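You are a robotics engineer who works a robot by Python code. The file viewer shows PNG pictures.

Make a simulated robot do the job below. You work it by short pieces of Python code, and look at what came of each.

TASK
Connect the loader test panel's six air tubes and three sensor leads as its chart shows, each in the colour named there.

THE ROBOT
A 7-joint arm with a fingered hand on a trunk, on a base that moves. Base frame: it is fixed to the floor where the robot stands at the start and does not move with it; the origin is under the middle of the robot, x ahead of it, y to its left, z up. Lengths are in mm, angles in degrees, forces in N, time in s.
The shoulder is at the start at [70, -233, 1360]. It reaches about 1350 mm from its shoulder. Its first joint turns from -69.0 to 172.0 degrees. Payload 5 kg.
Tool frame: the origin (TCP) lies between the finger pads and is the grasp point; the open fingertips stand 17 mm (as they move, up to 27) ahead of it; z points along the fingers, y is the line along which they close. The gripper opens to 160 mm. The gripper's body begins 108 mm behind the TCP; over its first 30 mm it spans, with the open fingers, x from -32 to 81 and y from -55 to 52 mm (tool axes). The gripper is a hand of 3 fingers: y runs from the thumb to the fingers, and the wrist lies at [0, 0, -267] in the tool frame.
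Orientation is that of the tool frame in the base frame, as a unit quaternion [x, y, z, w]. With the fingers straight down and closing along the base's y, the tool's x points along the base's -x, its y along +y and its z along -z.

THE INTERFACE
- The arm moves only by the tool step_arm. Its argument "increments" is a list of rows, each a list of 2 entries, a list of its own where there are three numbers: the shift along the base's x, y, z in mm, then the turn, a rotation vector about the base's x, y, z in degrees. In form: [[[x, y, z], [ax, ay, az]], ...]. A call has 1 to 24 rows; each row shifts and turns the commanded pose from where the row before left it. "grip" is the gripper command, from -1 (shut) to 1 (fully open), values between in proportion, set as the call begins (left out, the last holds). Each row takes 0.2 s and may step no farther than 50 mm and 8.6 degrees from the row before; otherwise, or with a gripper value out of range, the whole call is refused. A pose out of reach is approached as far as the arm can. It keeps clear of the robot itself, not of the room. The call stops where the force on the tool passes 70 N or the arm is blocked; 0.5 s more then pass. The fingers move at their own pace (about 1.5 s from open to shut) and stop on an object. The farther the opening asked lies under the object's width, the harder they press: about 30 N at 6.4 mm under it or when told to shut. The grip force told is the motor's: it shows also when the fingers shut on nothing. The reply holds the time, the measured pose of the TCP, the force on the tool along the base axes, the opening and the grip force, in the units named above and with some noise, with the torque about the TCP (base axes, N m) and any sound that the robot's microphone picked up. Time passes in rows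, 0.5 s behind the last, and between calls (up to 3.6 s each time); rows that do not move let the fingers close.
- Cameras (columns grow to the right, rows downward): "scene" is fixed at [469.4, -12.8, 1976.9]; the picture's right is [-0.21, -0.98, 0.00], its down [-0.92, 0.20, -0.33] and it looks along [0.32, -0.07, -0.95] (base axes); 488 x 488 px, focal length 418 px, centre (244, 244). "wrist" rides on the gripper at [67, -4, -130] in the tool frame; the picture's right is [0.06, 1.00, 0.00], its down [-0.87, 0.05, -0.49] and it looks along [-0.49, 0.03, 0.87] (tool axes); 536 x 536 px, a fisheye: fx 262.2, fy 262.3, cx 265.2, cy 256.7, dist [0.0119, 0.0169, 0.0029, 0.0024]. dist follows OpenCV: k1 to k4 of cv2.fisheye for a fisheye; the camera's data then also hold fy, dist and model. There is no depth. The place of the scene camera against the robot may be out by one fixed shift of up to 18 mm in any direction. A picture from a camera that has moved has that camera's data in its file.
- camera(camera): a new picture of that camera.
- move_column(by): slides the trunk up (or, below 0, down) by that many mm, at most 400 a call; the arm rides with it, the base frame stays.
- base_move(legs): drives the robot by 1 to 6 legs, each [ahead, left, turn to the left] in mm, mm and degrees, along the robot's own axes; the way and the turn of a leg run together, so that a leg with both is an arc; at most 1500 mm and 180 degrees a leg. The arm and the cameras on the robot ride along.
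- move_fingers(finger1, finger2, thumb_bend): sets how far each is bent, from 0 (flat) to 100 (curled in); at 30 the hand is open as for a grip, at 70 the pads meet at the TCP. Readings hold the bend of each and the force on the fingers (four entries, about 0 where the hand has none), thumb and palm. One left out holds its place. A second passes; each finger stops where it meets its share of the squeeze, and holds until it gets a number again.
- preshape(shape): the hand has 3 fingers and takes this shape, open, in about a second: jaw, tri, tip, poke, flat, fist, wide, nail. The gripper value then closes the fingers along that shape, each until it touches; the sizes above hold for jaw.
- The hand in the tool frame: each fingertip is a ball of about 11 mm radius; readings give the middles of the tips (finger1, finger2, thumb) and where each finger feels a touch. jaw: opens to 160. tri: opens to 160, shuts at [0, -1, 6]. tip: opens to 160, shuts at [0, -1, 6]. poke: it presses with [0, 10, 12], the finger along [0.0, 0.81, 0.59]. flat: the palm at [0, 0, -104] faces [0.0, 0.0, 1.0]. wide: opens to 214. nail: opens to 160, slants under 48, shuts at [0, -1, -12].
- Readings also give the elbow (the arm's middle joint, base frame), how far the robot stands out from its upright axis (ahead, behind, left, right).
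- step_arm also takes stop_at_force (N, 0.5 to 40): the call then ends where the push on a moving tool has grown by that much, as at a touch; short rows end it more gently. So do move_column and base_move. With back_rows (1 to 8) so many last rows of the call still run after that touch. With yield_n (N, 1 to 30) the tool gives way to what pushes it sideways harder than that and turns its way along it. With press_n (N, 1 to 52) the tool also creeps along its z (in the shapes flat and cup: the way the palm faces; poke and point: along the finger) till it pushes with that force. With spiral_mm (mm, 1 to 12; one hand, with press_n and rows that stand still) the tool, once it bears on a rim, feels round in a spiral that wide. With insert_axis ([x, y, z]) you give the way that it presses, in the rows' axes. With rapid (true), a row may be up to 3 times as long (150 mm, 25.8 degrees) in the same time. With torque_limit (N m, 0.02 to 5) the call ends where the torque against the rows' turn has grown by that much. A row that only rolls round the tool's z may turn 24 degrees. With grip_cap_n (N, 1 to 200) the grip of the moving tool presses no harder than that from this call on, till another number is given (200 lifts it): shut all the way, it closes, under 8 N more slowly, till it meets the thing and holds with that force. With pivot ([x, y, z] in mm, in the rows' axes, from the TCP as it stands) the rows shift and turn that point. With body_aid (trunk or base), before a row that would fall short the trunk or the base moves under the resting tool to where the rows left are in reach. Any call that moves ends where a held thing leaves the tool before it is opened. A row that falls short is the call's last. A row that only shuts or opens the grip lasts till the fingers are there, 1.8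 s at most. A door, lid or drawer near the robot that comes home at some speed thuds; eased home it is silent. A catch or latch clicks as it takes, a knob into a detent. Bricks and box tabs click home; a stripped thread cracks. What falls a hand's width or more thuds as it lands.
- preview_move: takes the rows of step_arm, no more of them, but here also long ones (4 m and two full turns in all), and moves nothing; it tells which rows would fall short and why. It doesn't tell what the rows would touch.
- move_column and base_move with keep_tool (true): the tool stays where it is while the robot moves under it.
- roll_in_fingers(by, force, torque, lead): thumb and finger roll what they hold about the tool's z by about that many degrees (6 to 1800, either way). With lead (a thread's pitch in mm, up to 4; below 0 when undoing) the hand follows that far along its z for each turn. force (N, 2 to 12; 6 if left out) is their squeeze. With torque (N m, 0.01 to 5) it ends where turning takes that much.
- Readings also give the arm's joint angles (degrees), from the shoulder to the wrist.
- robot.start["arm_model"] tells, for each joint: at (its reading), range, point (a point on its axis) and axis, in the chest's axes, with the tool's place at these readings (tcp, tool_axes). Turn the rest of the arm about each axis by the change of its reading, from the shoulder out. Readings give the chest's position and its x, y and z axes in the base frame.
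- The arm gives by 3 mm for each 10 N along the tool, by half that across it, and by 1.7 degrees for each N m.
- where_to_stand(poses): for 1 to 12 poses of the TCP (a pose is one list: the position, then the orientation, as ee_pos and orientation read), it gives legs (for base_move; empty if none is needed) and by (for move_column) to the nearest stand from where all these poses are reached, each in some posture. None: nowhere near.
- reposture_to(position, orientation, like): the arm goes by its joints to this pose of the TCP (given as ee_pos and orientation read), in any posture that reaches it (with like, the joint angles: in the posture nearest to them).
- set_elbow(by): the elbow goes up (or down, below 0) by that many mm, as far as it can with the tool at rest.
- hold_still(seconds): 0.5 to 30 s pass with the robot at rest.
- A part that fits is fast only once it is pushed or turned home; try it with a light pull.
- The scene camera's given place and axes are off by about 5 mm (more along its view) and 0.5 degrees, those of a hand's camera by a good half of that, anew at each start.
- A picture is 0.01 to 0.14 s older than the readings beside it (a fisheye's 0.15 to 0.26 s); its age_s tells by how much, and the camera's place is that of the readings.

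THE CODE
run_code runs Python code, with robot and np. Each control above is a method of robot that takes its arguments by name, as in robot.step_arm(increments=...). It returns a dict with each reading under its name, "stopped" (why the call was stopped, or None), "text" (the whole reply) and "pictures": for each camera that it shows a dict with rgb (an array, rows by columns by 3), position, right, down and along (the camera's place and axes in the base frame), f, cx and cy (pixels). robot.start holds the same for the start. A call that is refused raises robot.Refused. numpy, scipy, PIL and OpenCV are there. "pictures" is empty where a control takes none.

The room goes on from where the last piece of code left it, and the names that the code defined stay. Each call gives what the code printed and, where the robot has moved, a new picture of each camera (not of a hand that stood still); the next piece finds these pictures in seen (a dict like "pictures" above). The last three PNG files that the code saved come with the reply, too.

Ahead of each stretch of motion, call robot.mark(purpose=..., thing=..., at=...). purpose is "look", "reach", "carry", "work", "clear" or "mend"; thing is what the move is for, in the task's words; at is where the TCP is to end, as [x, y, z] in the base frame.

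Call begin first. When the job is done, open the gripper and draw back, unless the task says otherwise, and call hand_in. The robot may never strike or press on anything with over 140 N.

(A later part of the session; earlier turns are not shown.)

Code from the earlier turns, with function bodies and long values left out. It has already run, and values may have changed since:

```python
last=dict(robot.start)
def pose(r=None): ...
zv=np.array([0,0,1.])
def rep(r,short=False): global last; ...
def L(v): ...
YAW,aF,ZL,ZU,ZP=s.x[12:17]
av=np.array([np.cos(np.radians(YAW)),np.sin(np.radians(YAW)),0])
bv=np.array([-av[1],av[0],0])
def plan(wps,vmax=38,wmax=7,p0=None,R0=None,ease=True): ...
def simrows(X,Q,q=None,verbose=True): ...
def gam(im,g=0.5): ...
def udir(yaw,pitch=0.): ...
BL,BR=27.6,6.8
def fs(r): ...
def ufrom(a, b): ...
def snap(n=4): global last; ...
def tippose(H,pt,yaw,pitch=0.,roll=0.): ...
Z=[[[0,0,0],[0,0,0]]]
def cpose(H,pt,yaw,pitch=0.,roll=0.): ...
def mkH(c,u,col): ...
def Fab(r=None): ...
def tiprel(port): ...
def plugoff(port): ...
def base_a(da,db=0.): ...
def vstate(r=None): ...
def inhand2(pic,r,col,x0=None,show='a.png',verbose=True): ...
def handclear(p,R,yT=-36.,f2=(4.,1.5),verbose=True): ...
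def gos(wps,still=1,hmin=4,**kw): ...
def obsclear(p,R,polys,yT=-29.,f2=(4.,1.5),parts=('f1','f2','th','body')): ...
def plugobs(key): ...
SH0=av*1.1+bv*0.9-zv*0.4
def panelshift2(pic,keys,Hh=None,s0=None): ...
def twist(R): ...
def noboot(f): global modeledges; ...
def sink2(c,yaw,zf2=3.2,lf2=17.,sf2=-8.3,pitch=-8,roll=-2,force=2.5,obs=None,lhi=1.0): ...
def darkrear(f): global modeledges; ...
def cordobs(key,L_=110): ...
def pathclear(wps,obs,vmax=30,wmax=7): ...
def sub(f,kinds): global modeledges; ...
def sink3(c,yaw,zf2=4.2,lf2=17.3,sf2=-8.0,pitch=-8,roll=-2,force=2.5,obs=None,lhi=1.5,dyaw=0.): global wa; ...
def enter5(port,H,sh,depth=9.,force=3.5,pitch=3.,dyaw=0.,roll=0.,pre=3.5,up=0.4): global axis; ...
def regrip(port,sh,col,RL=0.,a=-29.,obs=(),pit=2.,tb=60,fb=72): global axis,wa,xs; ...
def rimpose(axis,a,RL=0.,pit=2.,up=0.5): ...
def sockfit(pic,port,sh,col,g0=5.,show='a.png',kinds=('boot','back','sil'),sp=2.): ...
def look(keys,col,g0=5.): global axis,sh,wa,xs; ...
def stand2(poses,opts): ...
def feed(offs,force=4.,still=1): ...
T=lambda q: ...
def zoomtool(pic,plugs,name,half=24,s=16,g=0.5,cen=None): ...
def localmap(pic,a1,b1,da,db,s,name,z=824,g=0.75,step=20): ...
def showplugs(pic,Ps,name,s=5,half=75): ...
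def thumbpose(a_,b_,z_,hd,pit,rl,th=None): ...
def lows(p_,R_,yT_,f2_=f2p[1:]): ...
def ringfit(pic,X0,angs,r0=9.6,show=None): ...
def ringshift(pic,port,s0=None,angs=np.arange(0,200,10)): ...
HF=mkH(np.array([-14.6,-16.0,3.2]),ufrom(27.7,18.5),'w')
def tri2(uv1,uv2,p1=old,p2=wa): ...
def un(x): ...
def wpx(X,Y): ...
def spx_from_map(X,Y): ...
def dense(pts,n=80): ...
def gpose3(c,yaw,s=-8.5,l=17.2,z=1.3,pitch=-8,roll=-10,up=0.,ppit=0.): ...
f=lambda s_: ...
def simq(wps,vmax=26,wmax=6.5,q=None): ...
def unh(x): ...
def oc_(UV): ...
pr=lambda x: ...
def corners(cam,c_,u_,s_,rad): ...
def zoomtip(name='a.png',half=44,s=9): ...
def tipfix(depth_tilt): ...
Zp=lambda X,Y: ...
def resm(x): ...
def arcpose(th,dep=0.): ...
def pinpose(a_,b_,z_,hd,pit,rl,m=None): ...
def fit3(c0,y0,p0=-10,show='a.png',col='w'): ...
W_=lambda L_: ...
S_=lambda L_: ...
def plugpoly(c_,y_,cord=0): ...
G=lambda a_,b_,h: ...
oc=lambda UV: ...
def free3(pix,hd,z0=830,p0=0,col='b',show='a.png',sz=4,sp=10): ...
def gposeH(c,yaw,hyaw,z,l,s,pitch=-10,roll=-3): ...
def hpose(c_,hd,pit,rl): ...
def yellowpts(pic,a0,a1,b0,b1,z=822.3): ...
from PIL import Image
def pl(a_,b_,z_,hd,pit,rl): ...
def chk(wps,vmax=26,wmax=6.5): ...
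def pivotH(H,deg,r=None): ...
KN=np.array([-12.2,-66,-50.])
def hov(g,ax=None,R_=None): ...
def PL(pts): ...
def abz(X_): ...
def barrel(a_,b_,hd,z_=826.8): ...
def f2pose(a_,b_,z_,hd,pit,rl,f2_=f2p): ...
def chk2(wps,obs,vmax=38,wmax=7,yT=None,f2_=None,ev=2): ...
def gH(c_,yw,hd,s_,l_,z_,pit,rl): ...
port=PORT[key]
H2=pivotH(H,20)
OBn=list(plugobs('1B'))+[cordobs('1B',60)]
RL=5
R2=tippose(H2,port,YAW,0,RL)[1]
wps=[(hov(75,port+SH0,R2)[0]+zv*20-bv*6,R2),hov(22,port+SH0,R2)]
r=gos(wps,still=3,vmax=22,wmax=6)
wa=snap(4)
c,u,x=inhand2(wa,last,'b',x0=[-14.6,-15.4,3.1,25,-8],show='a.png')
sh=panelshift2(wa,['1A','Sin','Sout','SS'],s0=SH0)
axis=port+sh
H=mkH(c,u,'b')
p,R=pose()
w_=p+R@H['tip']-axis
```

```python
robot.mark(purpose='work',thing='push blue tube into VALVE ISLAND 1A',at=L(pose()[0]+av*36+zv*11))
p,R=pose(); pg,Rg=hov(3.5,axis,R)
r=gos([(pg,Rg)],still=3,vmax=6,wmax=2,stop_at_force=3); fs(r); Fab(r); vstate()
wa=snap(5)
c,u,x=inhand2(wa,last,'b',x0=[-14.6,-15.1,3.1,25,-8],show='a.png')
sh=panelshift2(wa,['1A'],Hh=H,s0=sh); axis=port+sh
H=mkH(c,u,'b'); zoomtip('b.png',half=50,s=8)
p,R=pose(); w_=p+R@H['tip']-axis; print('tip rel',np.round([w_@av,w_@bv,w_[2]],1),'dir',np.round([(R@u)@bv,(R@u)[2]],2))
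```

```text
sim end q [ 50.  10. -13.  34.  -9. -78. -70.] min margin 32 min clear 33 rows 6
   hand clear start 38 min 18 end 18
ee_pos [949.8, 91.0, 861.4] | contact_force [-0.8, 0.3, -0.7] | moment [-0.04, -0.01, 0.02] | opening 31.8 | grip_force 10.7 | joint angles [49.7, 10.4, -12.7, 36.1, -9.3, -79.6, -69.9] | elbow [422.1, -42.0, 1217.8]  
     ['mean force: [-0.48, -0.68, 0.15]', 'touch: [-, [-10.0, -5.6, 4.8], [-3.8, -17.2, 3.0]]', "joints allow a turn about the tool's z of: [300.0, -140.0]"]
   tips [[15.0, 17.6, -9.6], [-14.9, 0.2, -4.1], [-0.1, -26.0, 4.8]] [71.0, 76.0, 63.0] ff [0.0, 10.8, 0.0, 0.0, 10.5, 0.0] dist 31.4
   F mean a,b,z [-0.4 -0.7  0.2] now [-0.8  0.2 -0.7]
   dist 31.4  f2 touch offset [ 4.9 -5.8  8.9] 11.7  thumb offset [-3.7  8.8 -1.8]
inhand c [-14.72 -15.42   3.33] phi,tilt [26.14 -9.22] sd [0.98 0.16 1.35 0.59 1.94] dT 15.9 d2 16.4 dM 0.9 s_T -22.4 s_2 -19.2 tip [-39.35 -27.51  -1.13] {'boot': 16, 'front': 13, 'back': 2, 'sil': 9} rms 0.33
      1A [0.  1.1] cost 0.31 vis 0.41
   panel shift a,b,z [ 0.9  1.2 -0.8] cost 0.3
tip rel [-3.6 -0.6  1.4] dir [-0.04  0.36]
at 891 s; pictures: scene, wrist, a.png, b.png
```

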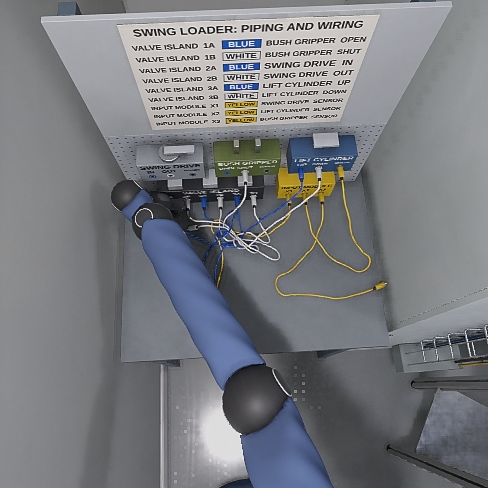

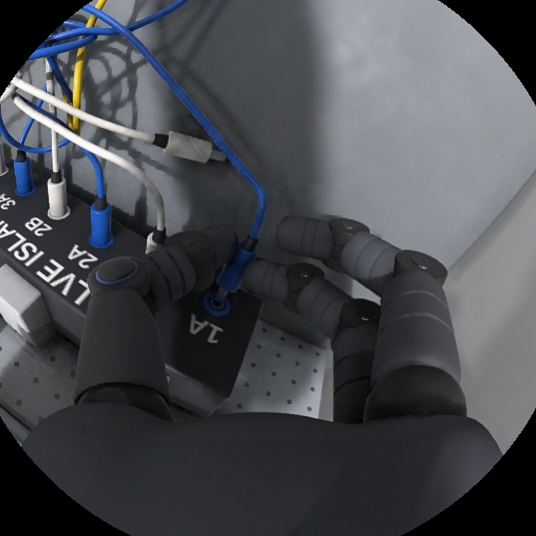

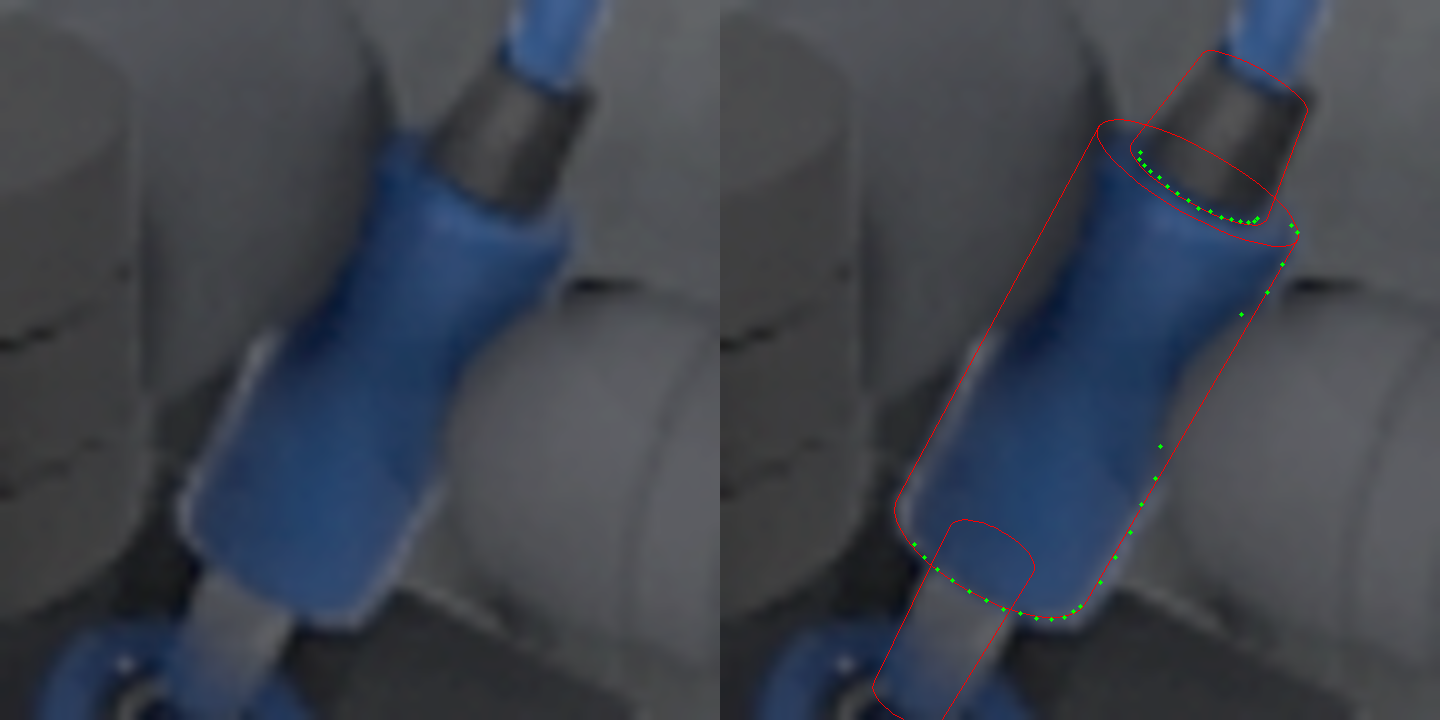

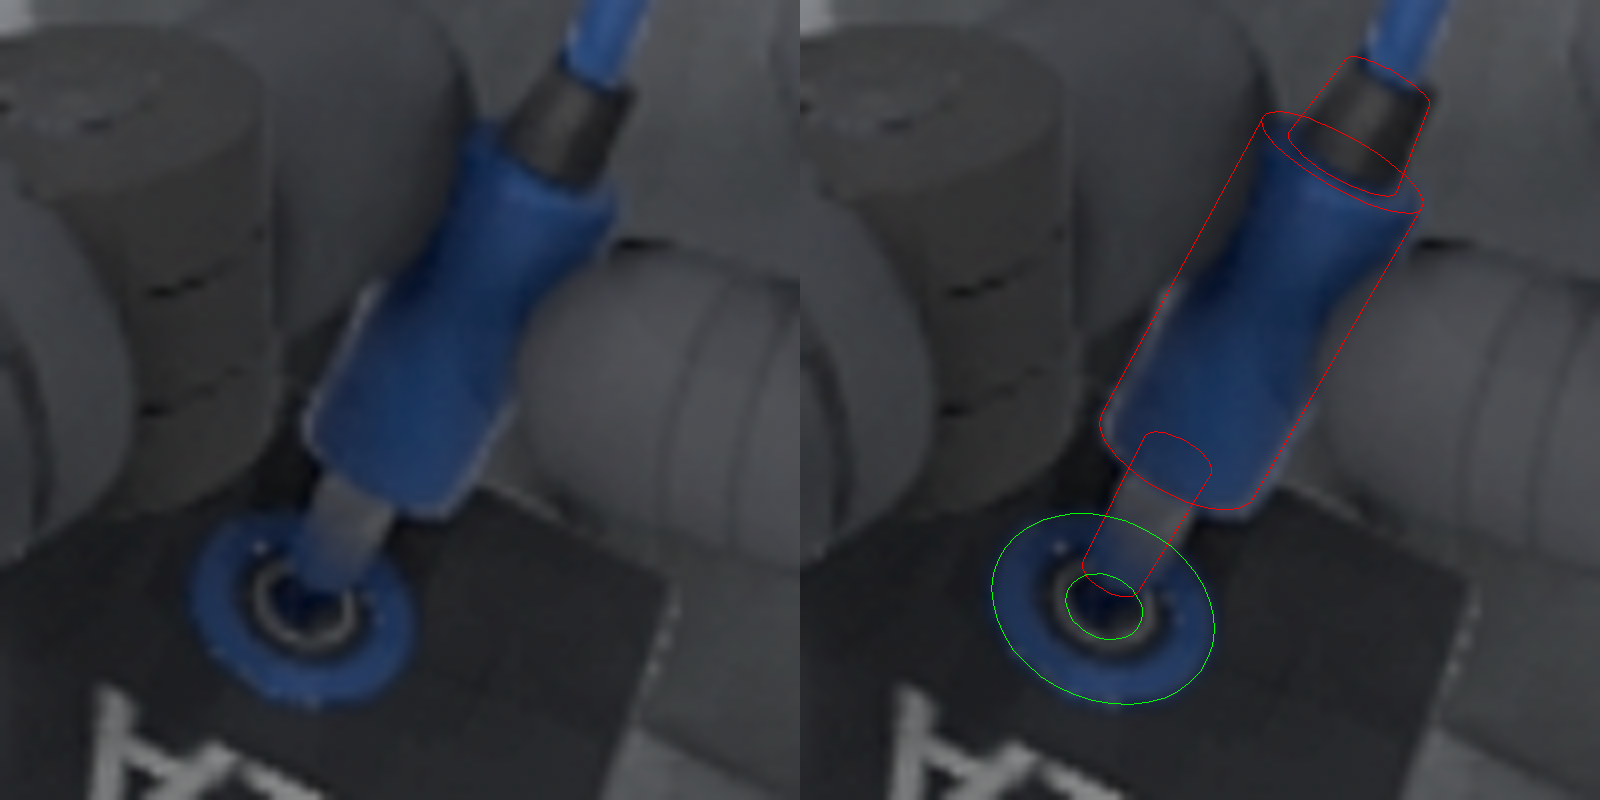

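```python
H=mkH(np.array([-14.6,-15.15,3.15]),ufrom(25,-8.2),'b')
p,R=pose(); w_=p+R@H['tip']-axis; print('tip rel',np.round([w_@av,w_@bv,w_[2]],1))
r=feed([(1.3,-0.1,-0.2,0),(2.6,-0.1,-0.3,0),(3.9,-0.1,-0.3,0),(5.0,-0.1,0,0),(6.0,-0.1,0.4,0),(7.0,-0.1,0.9,0)],force=3,still=2)
wa=snap(4); zoomtip('b.png',half=50,s=8); tiprel(axis)
p,R=pose(); w_=p+R@H['tip']-axis; print('tip rel',np.round([w_@av,w_@bv,w_[2]],1),'knuckle gap %.1f'%(-(p+R@KN-axis)@av))
```

```text
tip rel [-3.6  0.1  1. ]
   hand clear {'f1': 51.9, 'f2': 17.9, 'th': 13.7, 'body': 10.5}
   link 19.4
ee_pos [954.7, 90.0, 862.7] | contact_force [-1.7, -0.6, 0.4] | moment [-0.02, -0.02, -0.01] | opening 31.9 | grip_force 10.7 | joint angles [50.8, 10.4, -13.0, 34.1, -9.3, -78.5, -70.1] | elbow [427.0, -39.0, 1222.0] | STOP stopped in row 6: the force on the tool changed by as much as was asked; the commanded pose now lies on the row's line, as far along as the tool got
     ['touch: [-, [-11.4, -5.9, 1.9], [-4.6, -17.0, 2.9]]', "joints allow a turn about the tool's z of: [290.0, -130.0]", "stopped in row 6: the force on the tool changed by as much as was asked; the commanded pose now lies on the row's line, as far along as the tool got"]
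   tips [[15.0, 17.6, -9.6], [-14.9, 0.2, -4.1], [-0.1, -26.0, 4.8]] [71.0, 76.0, 63.0] ff [0.0, 10.8, 0.1, 0.0, 10.9, 0.1] dist 31.4
   F mean a,b,z [-1.6 -0.8  0.4] now [-1.6 -0.8  0.4]
   dist 31.4  f2 touch offset [ 3.5 -6.1  6. ] 9.2  thumb offset [-4.5  9.  -1.9]
    f2 [-30.   15.6  -6. ] th [-33.1 -15.3 -10.3] touch-f2 [-30.    7.7 -10.8] touch-th [-32.3  -5.1 -10. ]
tip rel [ 2.4 -0.5  0.1] knuckle gap 19.3
at 893 s; pictures: scene, wrist, b.png
```

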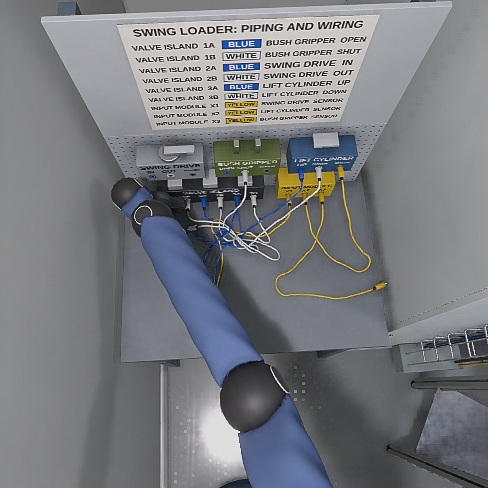

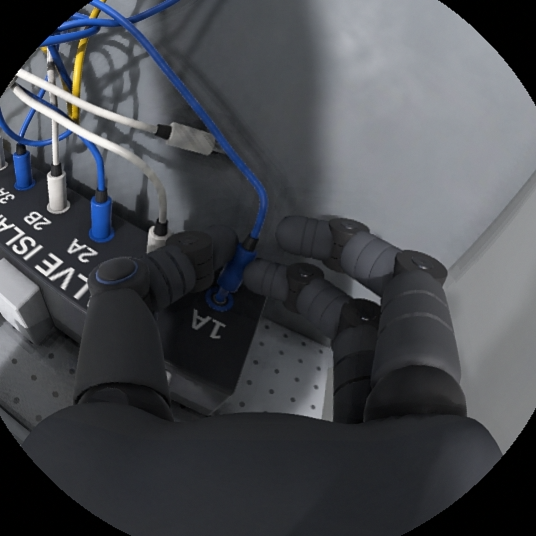

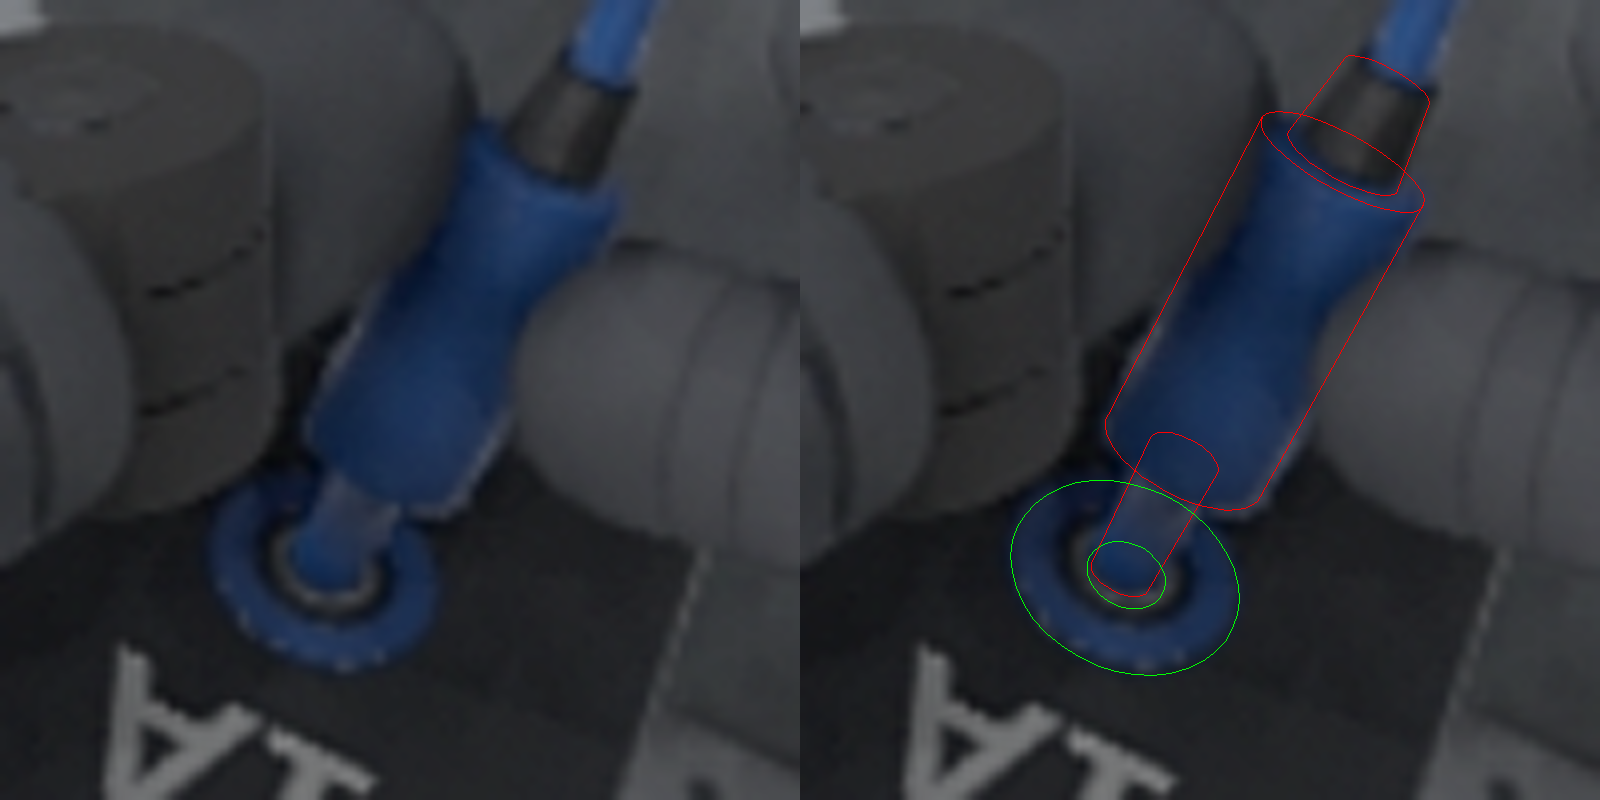

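```python
r=feed([(0.7,-0.1,1.2,0),(1.3,-0.3,2.5,0),(1.9,-0.4,3.8,0),(2.5,-0.6,5.0,0),(3.1,-0.7,6.3,0),(3.8,-0.9,7.5,0),(4.6,-1.0,8.7,0),(5.6,-1.1,9.8,0),(6.6,-1.2,10.5,0)],force=6,still=2)
wa=snap(4); zoomtip('b.png',half=50,s=8); tiprel(axis); plugoff(axis)
c,u,x=inhand2(wa,last,'b',x0=[-14,-13.5,5,21,10],show='a.png')
p,R=pose(); Hn=mkH(c,u,'b'); w_=p+R@Hn['tip']-axis; print('tip rel',np.round([w_@av,w_@bv,w_[2]],1),'dir',np.round([(R@u)@bv,(R@u)[2]],2),'knuckle gap %.1f'%(-(p+R@KN-axis)@av))
```

```text
hand clear {'f1': 46.3, 'f2': 12.3, 'th': 8.1, 'body': 5.0}
   link 13.7
ee_pos [956.9, 88.7, 866.0] | contact_force [-1.9, 0.2, 1.1] | moment [0.01, 0.02, 0.02] | opening 31.9 | grip_force 11.3 | joint angles [50.8, 10.5, -12.8, 34.4, -9.5, -78.9, -70.0] | elbow [427.1, -40.8, 1223.8] | STOP stopped in row 6: the force on the tool changed by as much as was asked; the commanded pose now lies on the row's line, as far along as the tool got
     ['touch: [-, [-10.7, -7.6, 2.0], [-4.4, -17.4, 2.6]]', "joints allow a turn about the tool's z of: [290.0, -140.0]", "stopped in row 6: the force on the tool changed by as much as was asked; the commanded pose now lies on the row's line, as far along as the tool got"]
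   tips [[15.0, 17.6, -9.6], [-14.9, 0.2, -4.1], [-0.1, -26.0, 4.8]] [71.0, 76.0, 63.0] ff [0.1, 11.9, 0.1, 0.0, 10.4, 0.0] dist 31.4
   F mean a,b,z [-1.9 -0.1  1.1] now [-1.9 -0.1  1.1]
   dist 31.4  f2 touch offset [ 4.2 -7.8  6.1] 10.8  thumb offset [-4.3  8.6 -2.2]
    f2 [-28.6  15.1  -2.4] th [-31.7 -15.8  -6.7] touch-f2 [-28.6   5.4  -6.9] touch-th [-31.  -6.  -6.]
   touch mid rel. axis [-29.8  -0.3  -6.5]
inhand c [-14.21 -14.41   4.12] phi,tilt [23.48 -2.33] sd [0.81 0.16 1.25 0.51 1.31] dT 16.3 d2 16.1 dM 2.3 s_T -22.1 s_2 -18.6 tip [-39.68 -25.48   2.99] {'boot': 17, 'front': 4, 'back': 4, 'sil': 7} rms 0.30
tip rel [ 4.3 -0.4 -0.2] dir [-0.02  0.24] knuckle gap 17.9
at 895 s; pictures: scene, wrist, b.png, a.png
```

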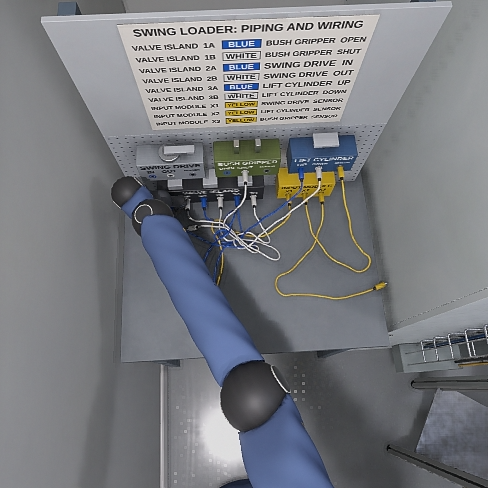

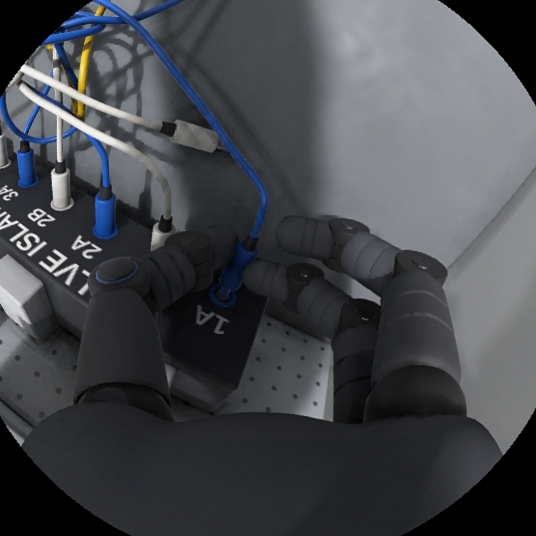

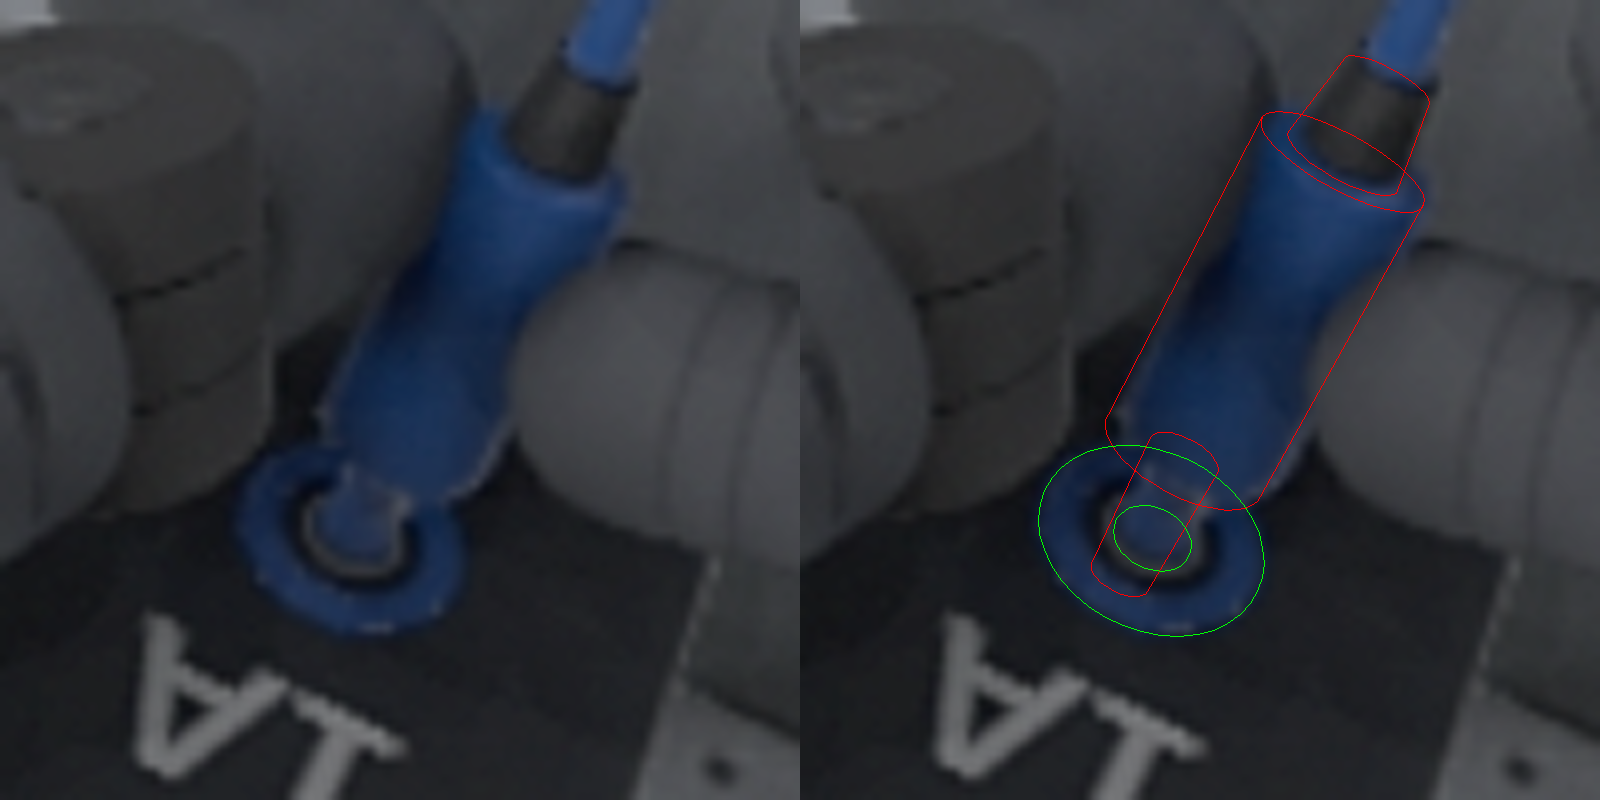

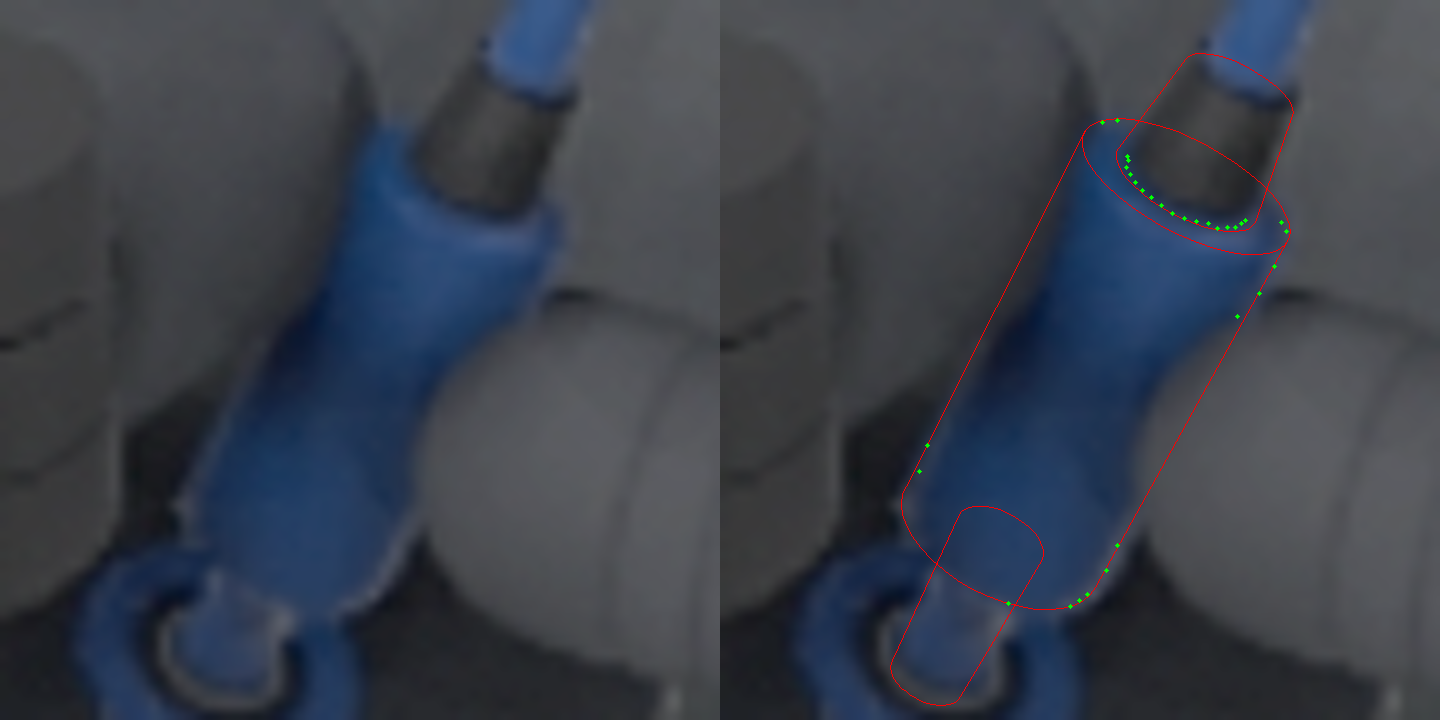

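```python
r=feed([(0.2,0,1.3,0),(0.4,0,2.6,0),(0.8,0,3.9,0.3),(1.4,0,5.1,0.8),(2.2,0,6.2,1.4),(3.2,0,7.0,2),(4.4,0,7.5,2.6),(5.6,0,7.7,3.2)],force=7,still=2)
wa=snap(4); zoomtip('b.png',half=50,s=8); tiprel(axis); plugoff(axis)
c,u,x=inhand2(wa,last,'b',x0=[-14,-13.5,5,21,12],show='a.png')
p,R=pose(); Hn=mkH(c,u,'b'); w_=p+R@Hn['tip']-axis; print('tip rel',np.round([w_@av,w_@bv,w_[2]],1),'dir',np.round([(R@u)@bv,(R@u)[2]],2),'knuckle gap %.1f'%(-(p+R@KN-axis)@av))
```

```text
hand clear {'f1': 45.9, 'f2': 11.6, 'th': 10.8, 'body': 12.7}
   link 15.8
ee_pos [961.9, 89.8, 871.6] | contact_force [-4.3, 0.3, -1.1] | moment [0.01, 0.05, -0.01] | opening 31.7 | grip_force 10.6 | joint angles [49.1, 11.2, -14.5, 38.2, -8.7, -78.3, -69.0] | elbow [421.6, -48.6, 1210.5]  
     ['mean force: [-3.57, -0.32, -0.89]', 'touch: [-, [-9.4, -5.6, 3.1], [-3.3, -16.7, 3.1]]', "joints allow a turn about the tool's z of: [300.0, -150.0]"]
   tips [[15.0, 17.6, -9.6], [-15.5, 0.6, -5.1], [-0.5, -25.0, 3.5]] [71.0, 76.0, 63.0] ff [0.1, 11.0, 0.0, 0.0, 10.5, 0.1] dist 30.9
   F mean a,b,z [-3.5 -0.8 -0.9] now [-4.3 -0.3 -1.1]
   dist 30.9  f2 touch offset [ 6.1 -6.2  8.2] 12.0  thumb offset [-2.8  8.3 -0.4]
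    f2 [-24.4  16.    5.3] th [-27.7 -14.4   0.9] touch-f2 [-25.9   6.7  -2. ] touch-th [-27.9  -5.7  -0.3]
   touch mid rel. axis [-26.9   0.5  -1.1]
inhand c [-12.97 -13.89   5.42] phi,tilt [21.69 13.38] sd [0.83 0.2  1.22 0.86 0.8 ] dT 14.9 d2 17.3 dM 0.6 s_T -21.5 s_2 -19.2 tip [-38.1  -23.89  11.85] {'boot': 17, 'front': 8, 'back': 3, 'sil': 5} rms 0.33
tip rel [ 8.4 -0.9 -0.9] dir [-0.04  0.02] knuckle gap 17.0
at 897 s; pictures: scene, wrist, b.png, a.png
```

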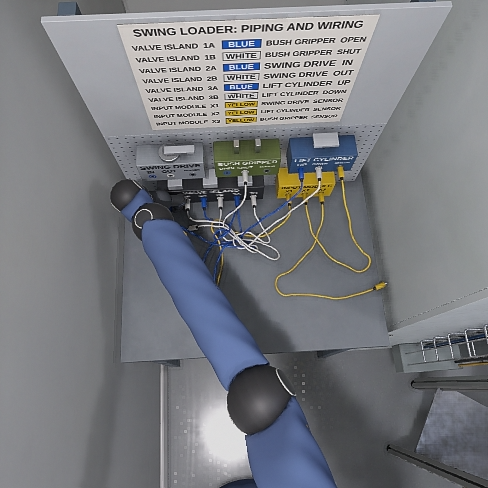

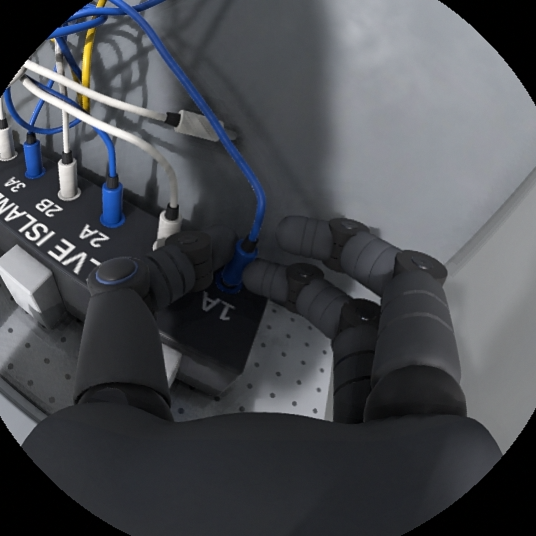

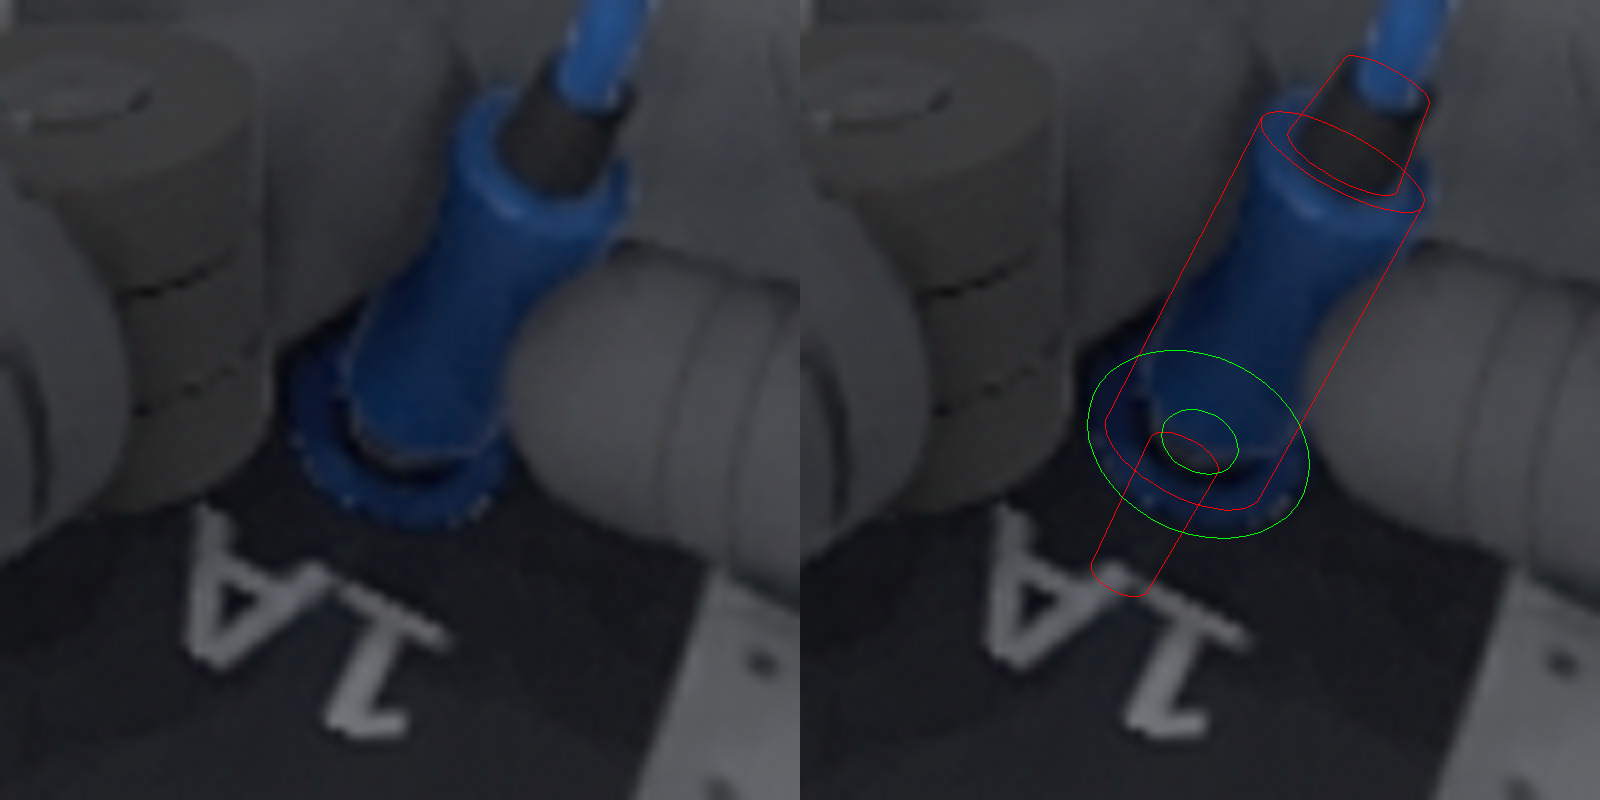

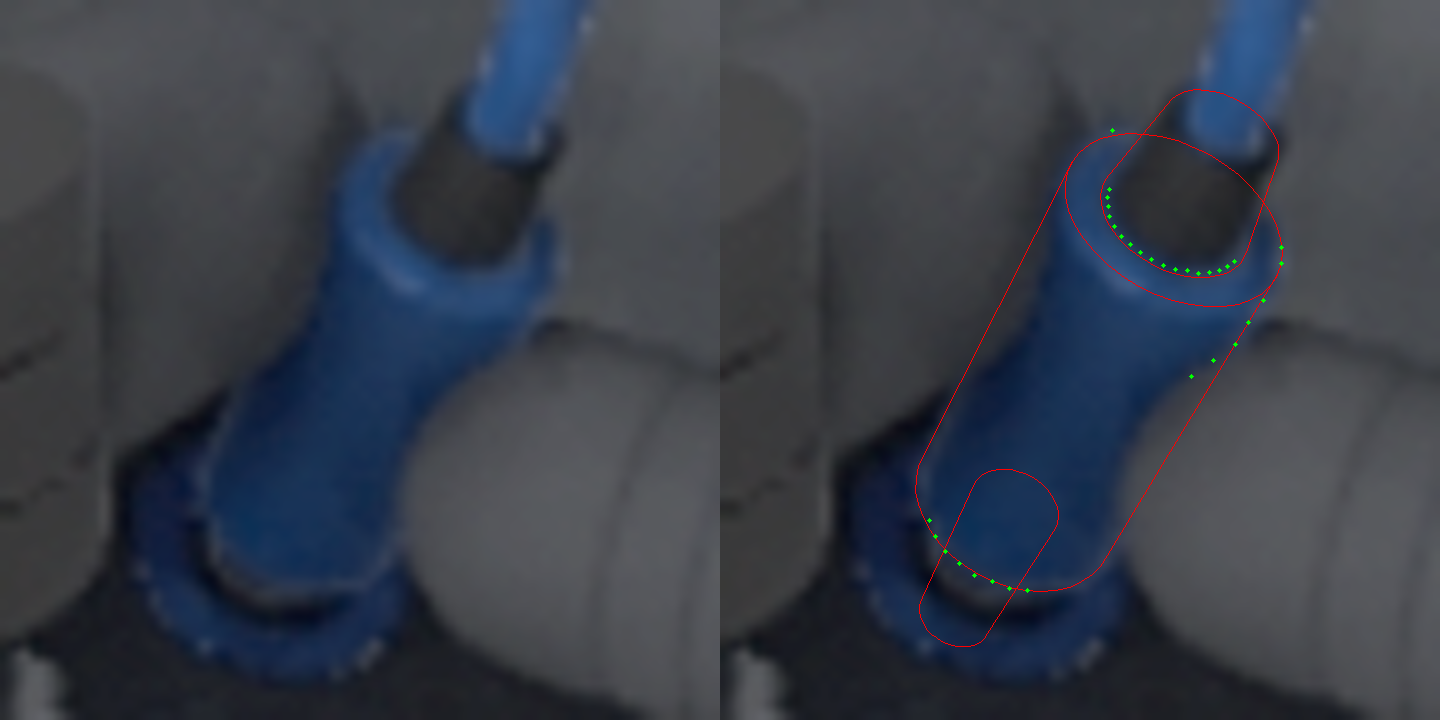

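```python
r=feed([(1.4,-0.1,0.1,0),(2.8,-0.3,0.2,0),(4.2,-0.5,0.4,0),(5.6,-0.7,0.6,0),(7.0,-0.9,0.8,0),(8.4,-1.1,1.0,0)],force=15,still=2)
wa=snap(4); tiprel(axis); plugoff(axis)
xs,rear=sockfit(wa,port,sh,'b',2.,kinds=('boot','back'),sp=4)
p,R=pose(); print('knuckle gap %.1f'%(-(p+R@KN-axis)@av))
```

```text
hand clear {'f1': 38.9, 'f2': 5.0, 'th': 3.9, 'body': 5.2}
   link 8.9
ee_pos [970.4, 88.0, 872.3] | contact_force [-10.2, 0.3, -2.3] | moment [0.02, 0.0, -0.01] | opening 31.5 | grip_force 11.4 | joint angles [50.7, 11.1, -14.8, 35.3, -8.6, -76.9, -69.3] | elbow [428.1, -49.3, 1224.0]  
     ['mean force: [-9.96, 1.1, -2.08]', 'touch: [-, [-10.8, -5.7, 2.1], [-2.9, -17.6, 2.0]]', "joints allow a turn about the tool's z of: [300.0, -140.0]"]
   tips [[15.0, 17.6, -9.6], [-15.5, -0.3, -4.0], [-0.5, -25.0, 3.5]] [71.0, 76.0, 63.0] ff [0.0, 12.4, 0.0, 0.0, 10.7, 0.1] dist 29.9
   F mean a,b,z [-10.   -0.4  -2.1] now [-10.1  -1.2  -2.3]
   dist 29.9  f2 touch offset [ 4.7 -5.4  6.1] 9.4  thumb offset [-2.4  7.4 -1.5]
    f2 [-15.   15.    5.2] th [-18.9 -14.4   1.7] touch-f2 [-16.    7.2  -0.1] touch-th [-19.5  -6.5   1.7]
   touch mid rel. axis [-17.8   0.4   0.8]
   sockfit gap 3.4 yaw -0.9 pitch -0.5 db 0.0 dz -0.0 sd [0.7 0.5 1.3] {'boot': 17, 'front': 0, 'back': 6, 'sil': 0} rms 0.12
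knuckle gap 8.3
at 899 s; pictures: scene, wrist, a.png
```

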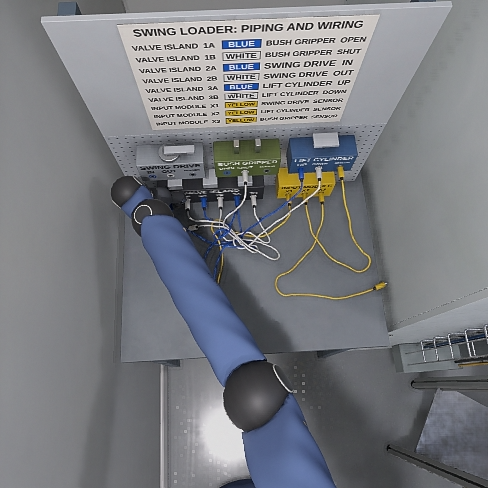

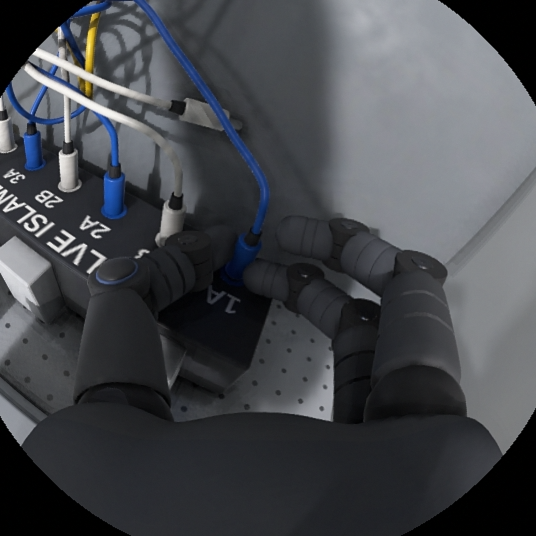

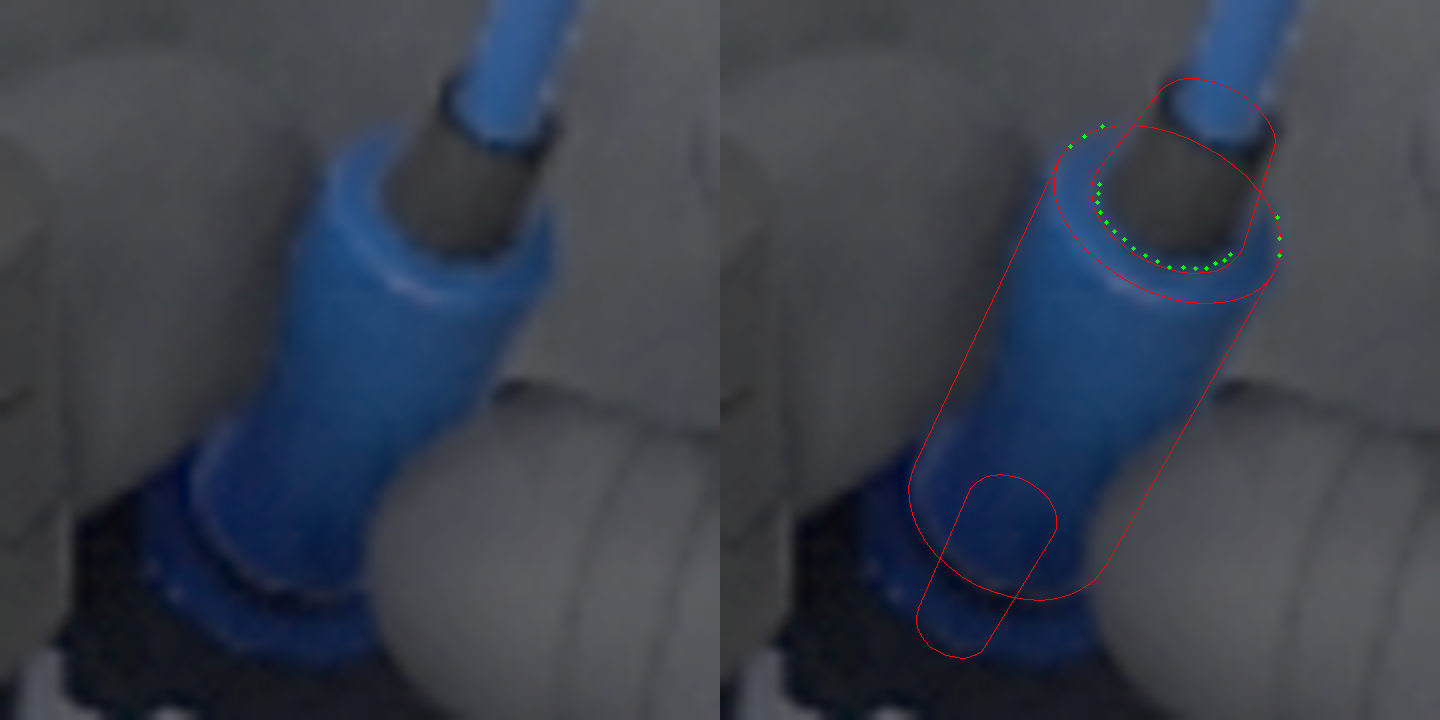

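```python
robot.mark(purpose='mend',thing='blue tube in 1A: firmer grip',at=L(pose()[0]-av*9))
r=rep(robot.step_arm(increments=[[L(-av*1.5-zv*0.2),[0,0,0]]]*2+Z)); Fab(r)
r=rep(robot.move_fingers(thumb_bend=60.5,finger2=72)); fs(r); Fab(r)
wa=snap(4); tiprel(axis)
xs,rear=sockfit(wa,port,sh,'b',3.4,sp=4)
pc=rear+udir(YAW+xs[1],xs[2])*BL/2
pg,Rg=cpose(HF,pc,YAW,0,4); print((pg-pose()[0]).round(1)); rows,X,Q=plan([(pg,Rg)],4,3); simrows(X,Q); handclear(pg,Rg,-33,(7,3)); print(obsclear(pg,Rg,OBn,-33,(7,3)))
```

```text
ee_pos [969.9, 87.6, 873.4] | contact_force [-0.4, -0.8, -1.8] | moment [0.05, 0.0, 0.05] | opening 31.6 | grip_force 10.8 | joint angles [50.2, 11.2, -14.7, 36.2, -8.7, -77.2, -69.1] | elbow [425.3, -47.0, 1221.0]  
     ['touch: [-, [-11.2, -6.0, 2.7], [-2.4, -16.8, 3.0]]', "joints allow a turn about the tool's z of: [300.0, -140.0]"]
   F mean a,b,z [-0.3 -0.9 -1.8] now [-0.3 -0.9 -1.8]
ee_pos [968.6, 87.0, 873.0] | contact_force [-0.2, 0.9, -0.4] | moment [-0.02, -0.01, 0.0] | opening 38.0 | grip_force 0.0 | joint angles [50.2, 11.2, -14.7, 36.3, -8.7, -77.3, -69.1] | elbow [427.6, -50.5, 1218.0]  
     ['mean force: [-0.03, -0.14, -0.31]']
   tips [[15.0, 17.6, -9.6], [-15.7, 6.6, 3.7], [0.2, -32.2, 5.4]] [71.0, 72.0, 60.0] ff [0.1, 0.1, 0.0, 0.0, 0.0, 0.0] dist 42.0
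   F mean a,b,z [-0.  -0.1 -0.3] now [-0.3  0.9 -0.4]
    f2 [-17.1  19.6  -1.8] th [-18.7 -22.    3.5]
   sockfit gap 4.5 yaw 1.4 pitch 0.0 db -0.7 dz -0.1 sd [0.6 0.4 1.1] {'boot': 17, 'front': 0, 'back': 6, 'sil': 22} rms 0.15
[-8.7 -1.5 -5.2]
sim end q [ 46.  13. -16.  43. -12. -75. -72.] min margin 33 min clear 33 rows 5
   hand clear {'f1': 50.3, 'f2': 15.8, 'th': 7.6, 'body': 29.1}
[5.8, 9.1, 13.4]
at 901 s; pictures: scene, wrist, a.png
```

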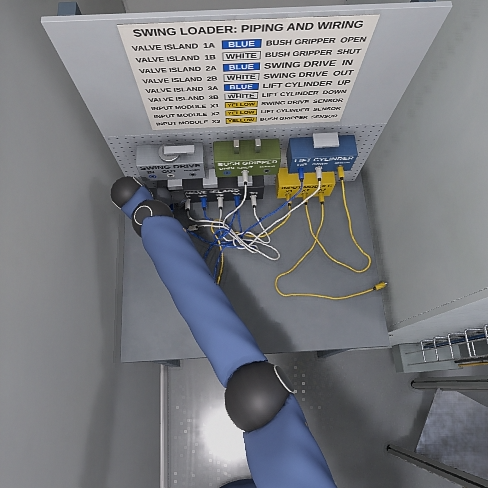

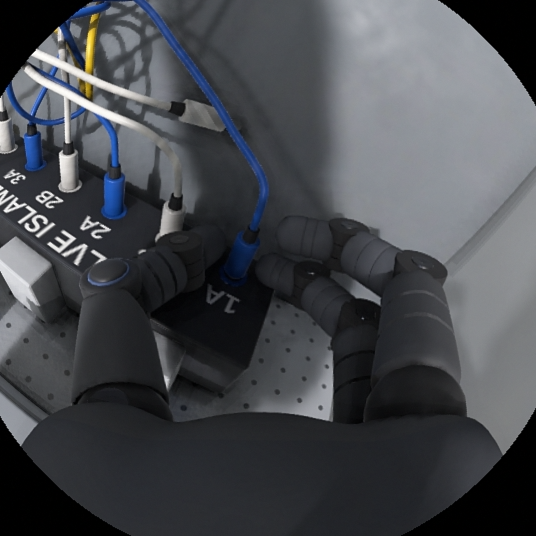

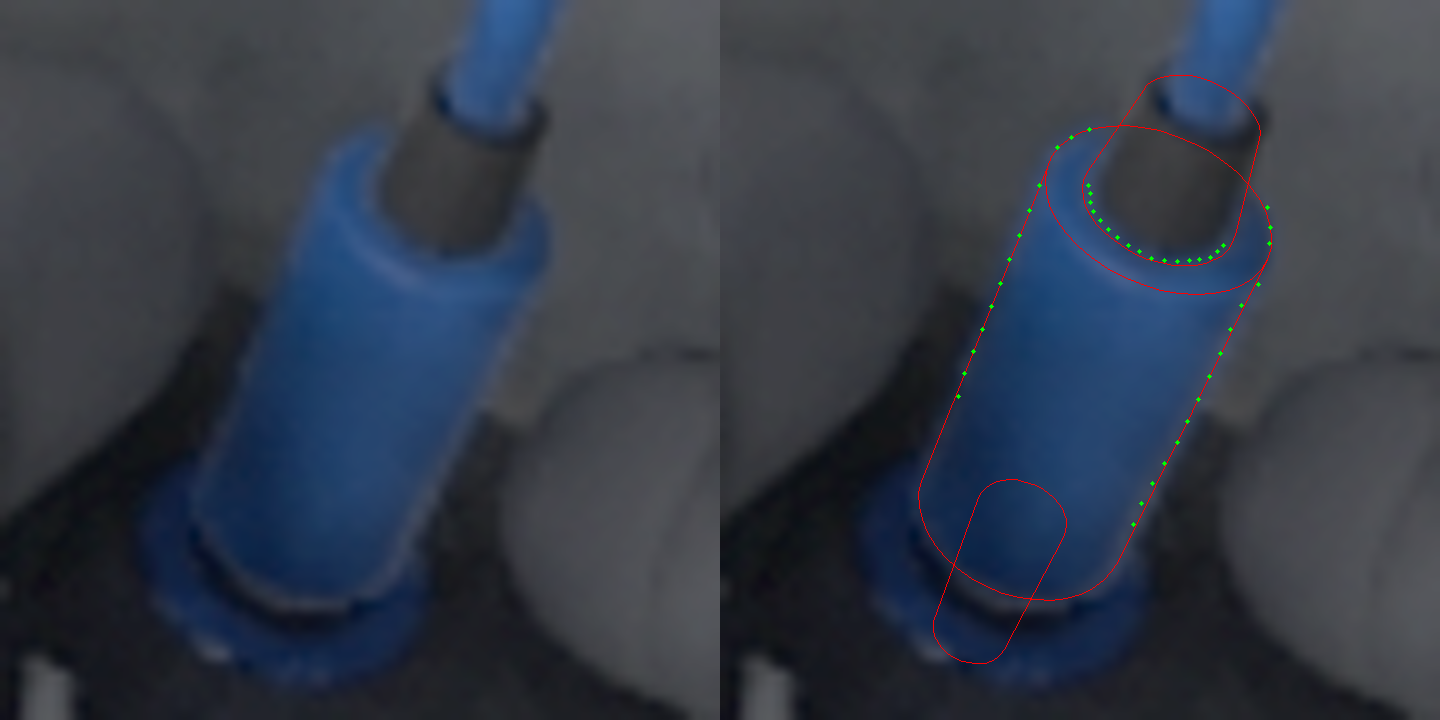

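```python
r=gos([(pg,Rg)],still=3,vmax=4,wmax=3,stop_at_force=4); fs(r); Fab(r)
wa=snap(5); 
xs,rear=sockfit(wa,port,sh,'b',4.3,sp=3); pc=rear+udir(YAW+xs[1],xs[2])*BL/2
p,R=pose(); print('plug centre in tool',(R.T@(pc-p)).round(1),'want',HF['c']); tiprel(axis)
```

```text
sim end q [ 46.  13. -16.  43. -12. -75. -72.] min margin 33 min clear 33 rows 5
   hand clear start 4 min 5 end 8
ee_pos [959.1, 86.3, 867.9] | contact_force [-0.3, -0.2, 0.3] | moment [-0.02, -0.01, 0.0] | opening 37.8 | grip_force 0.0 | joint angles [45.8, 13.0, -15.9, 44.0, -12.4, -76.3, -71.7] | elbow [405.3, -68.7, 1188.7]  
     ['mean force: [0.08, 0.11, 0.24]', "joints allow a turn about the tool's z of: [360.0, -210.0]"]
   tips [[15.0, 17.6, -9.6], [-14.5, 6.3, 3.8], [0.2, -32.2, 5.4]] [71.0, 72.0, 60.0] ff [0.0, 0.0, 0.0, 0.0, 0.0, 0.1] dist 41.2
   F mean a,b,z [0.1 0.1 0.2] now [-0.3 -0.2  0.3]
   sockfit gap 4.9 yaw 1.1 pitch -0.0 db 0.2 dz -0.0 sd [1.  0.4 1.5] {'boot': 17, 'front': 0, 'back': 3, 'sil': 17} rms 0.20
plug centre in tool [-15.  -16.2   2.5] want [-14.6 -16.    3.2]
    f2 [-28.6  18.7  -7.5] th [-23.6 -21.8  -1.5]
at 902 s; pictures: scene, wrist, a.png
```

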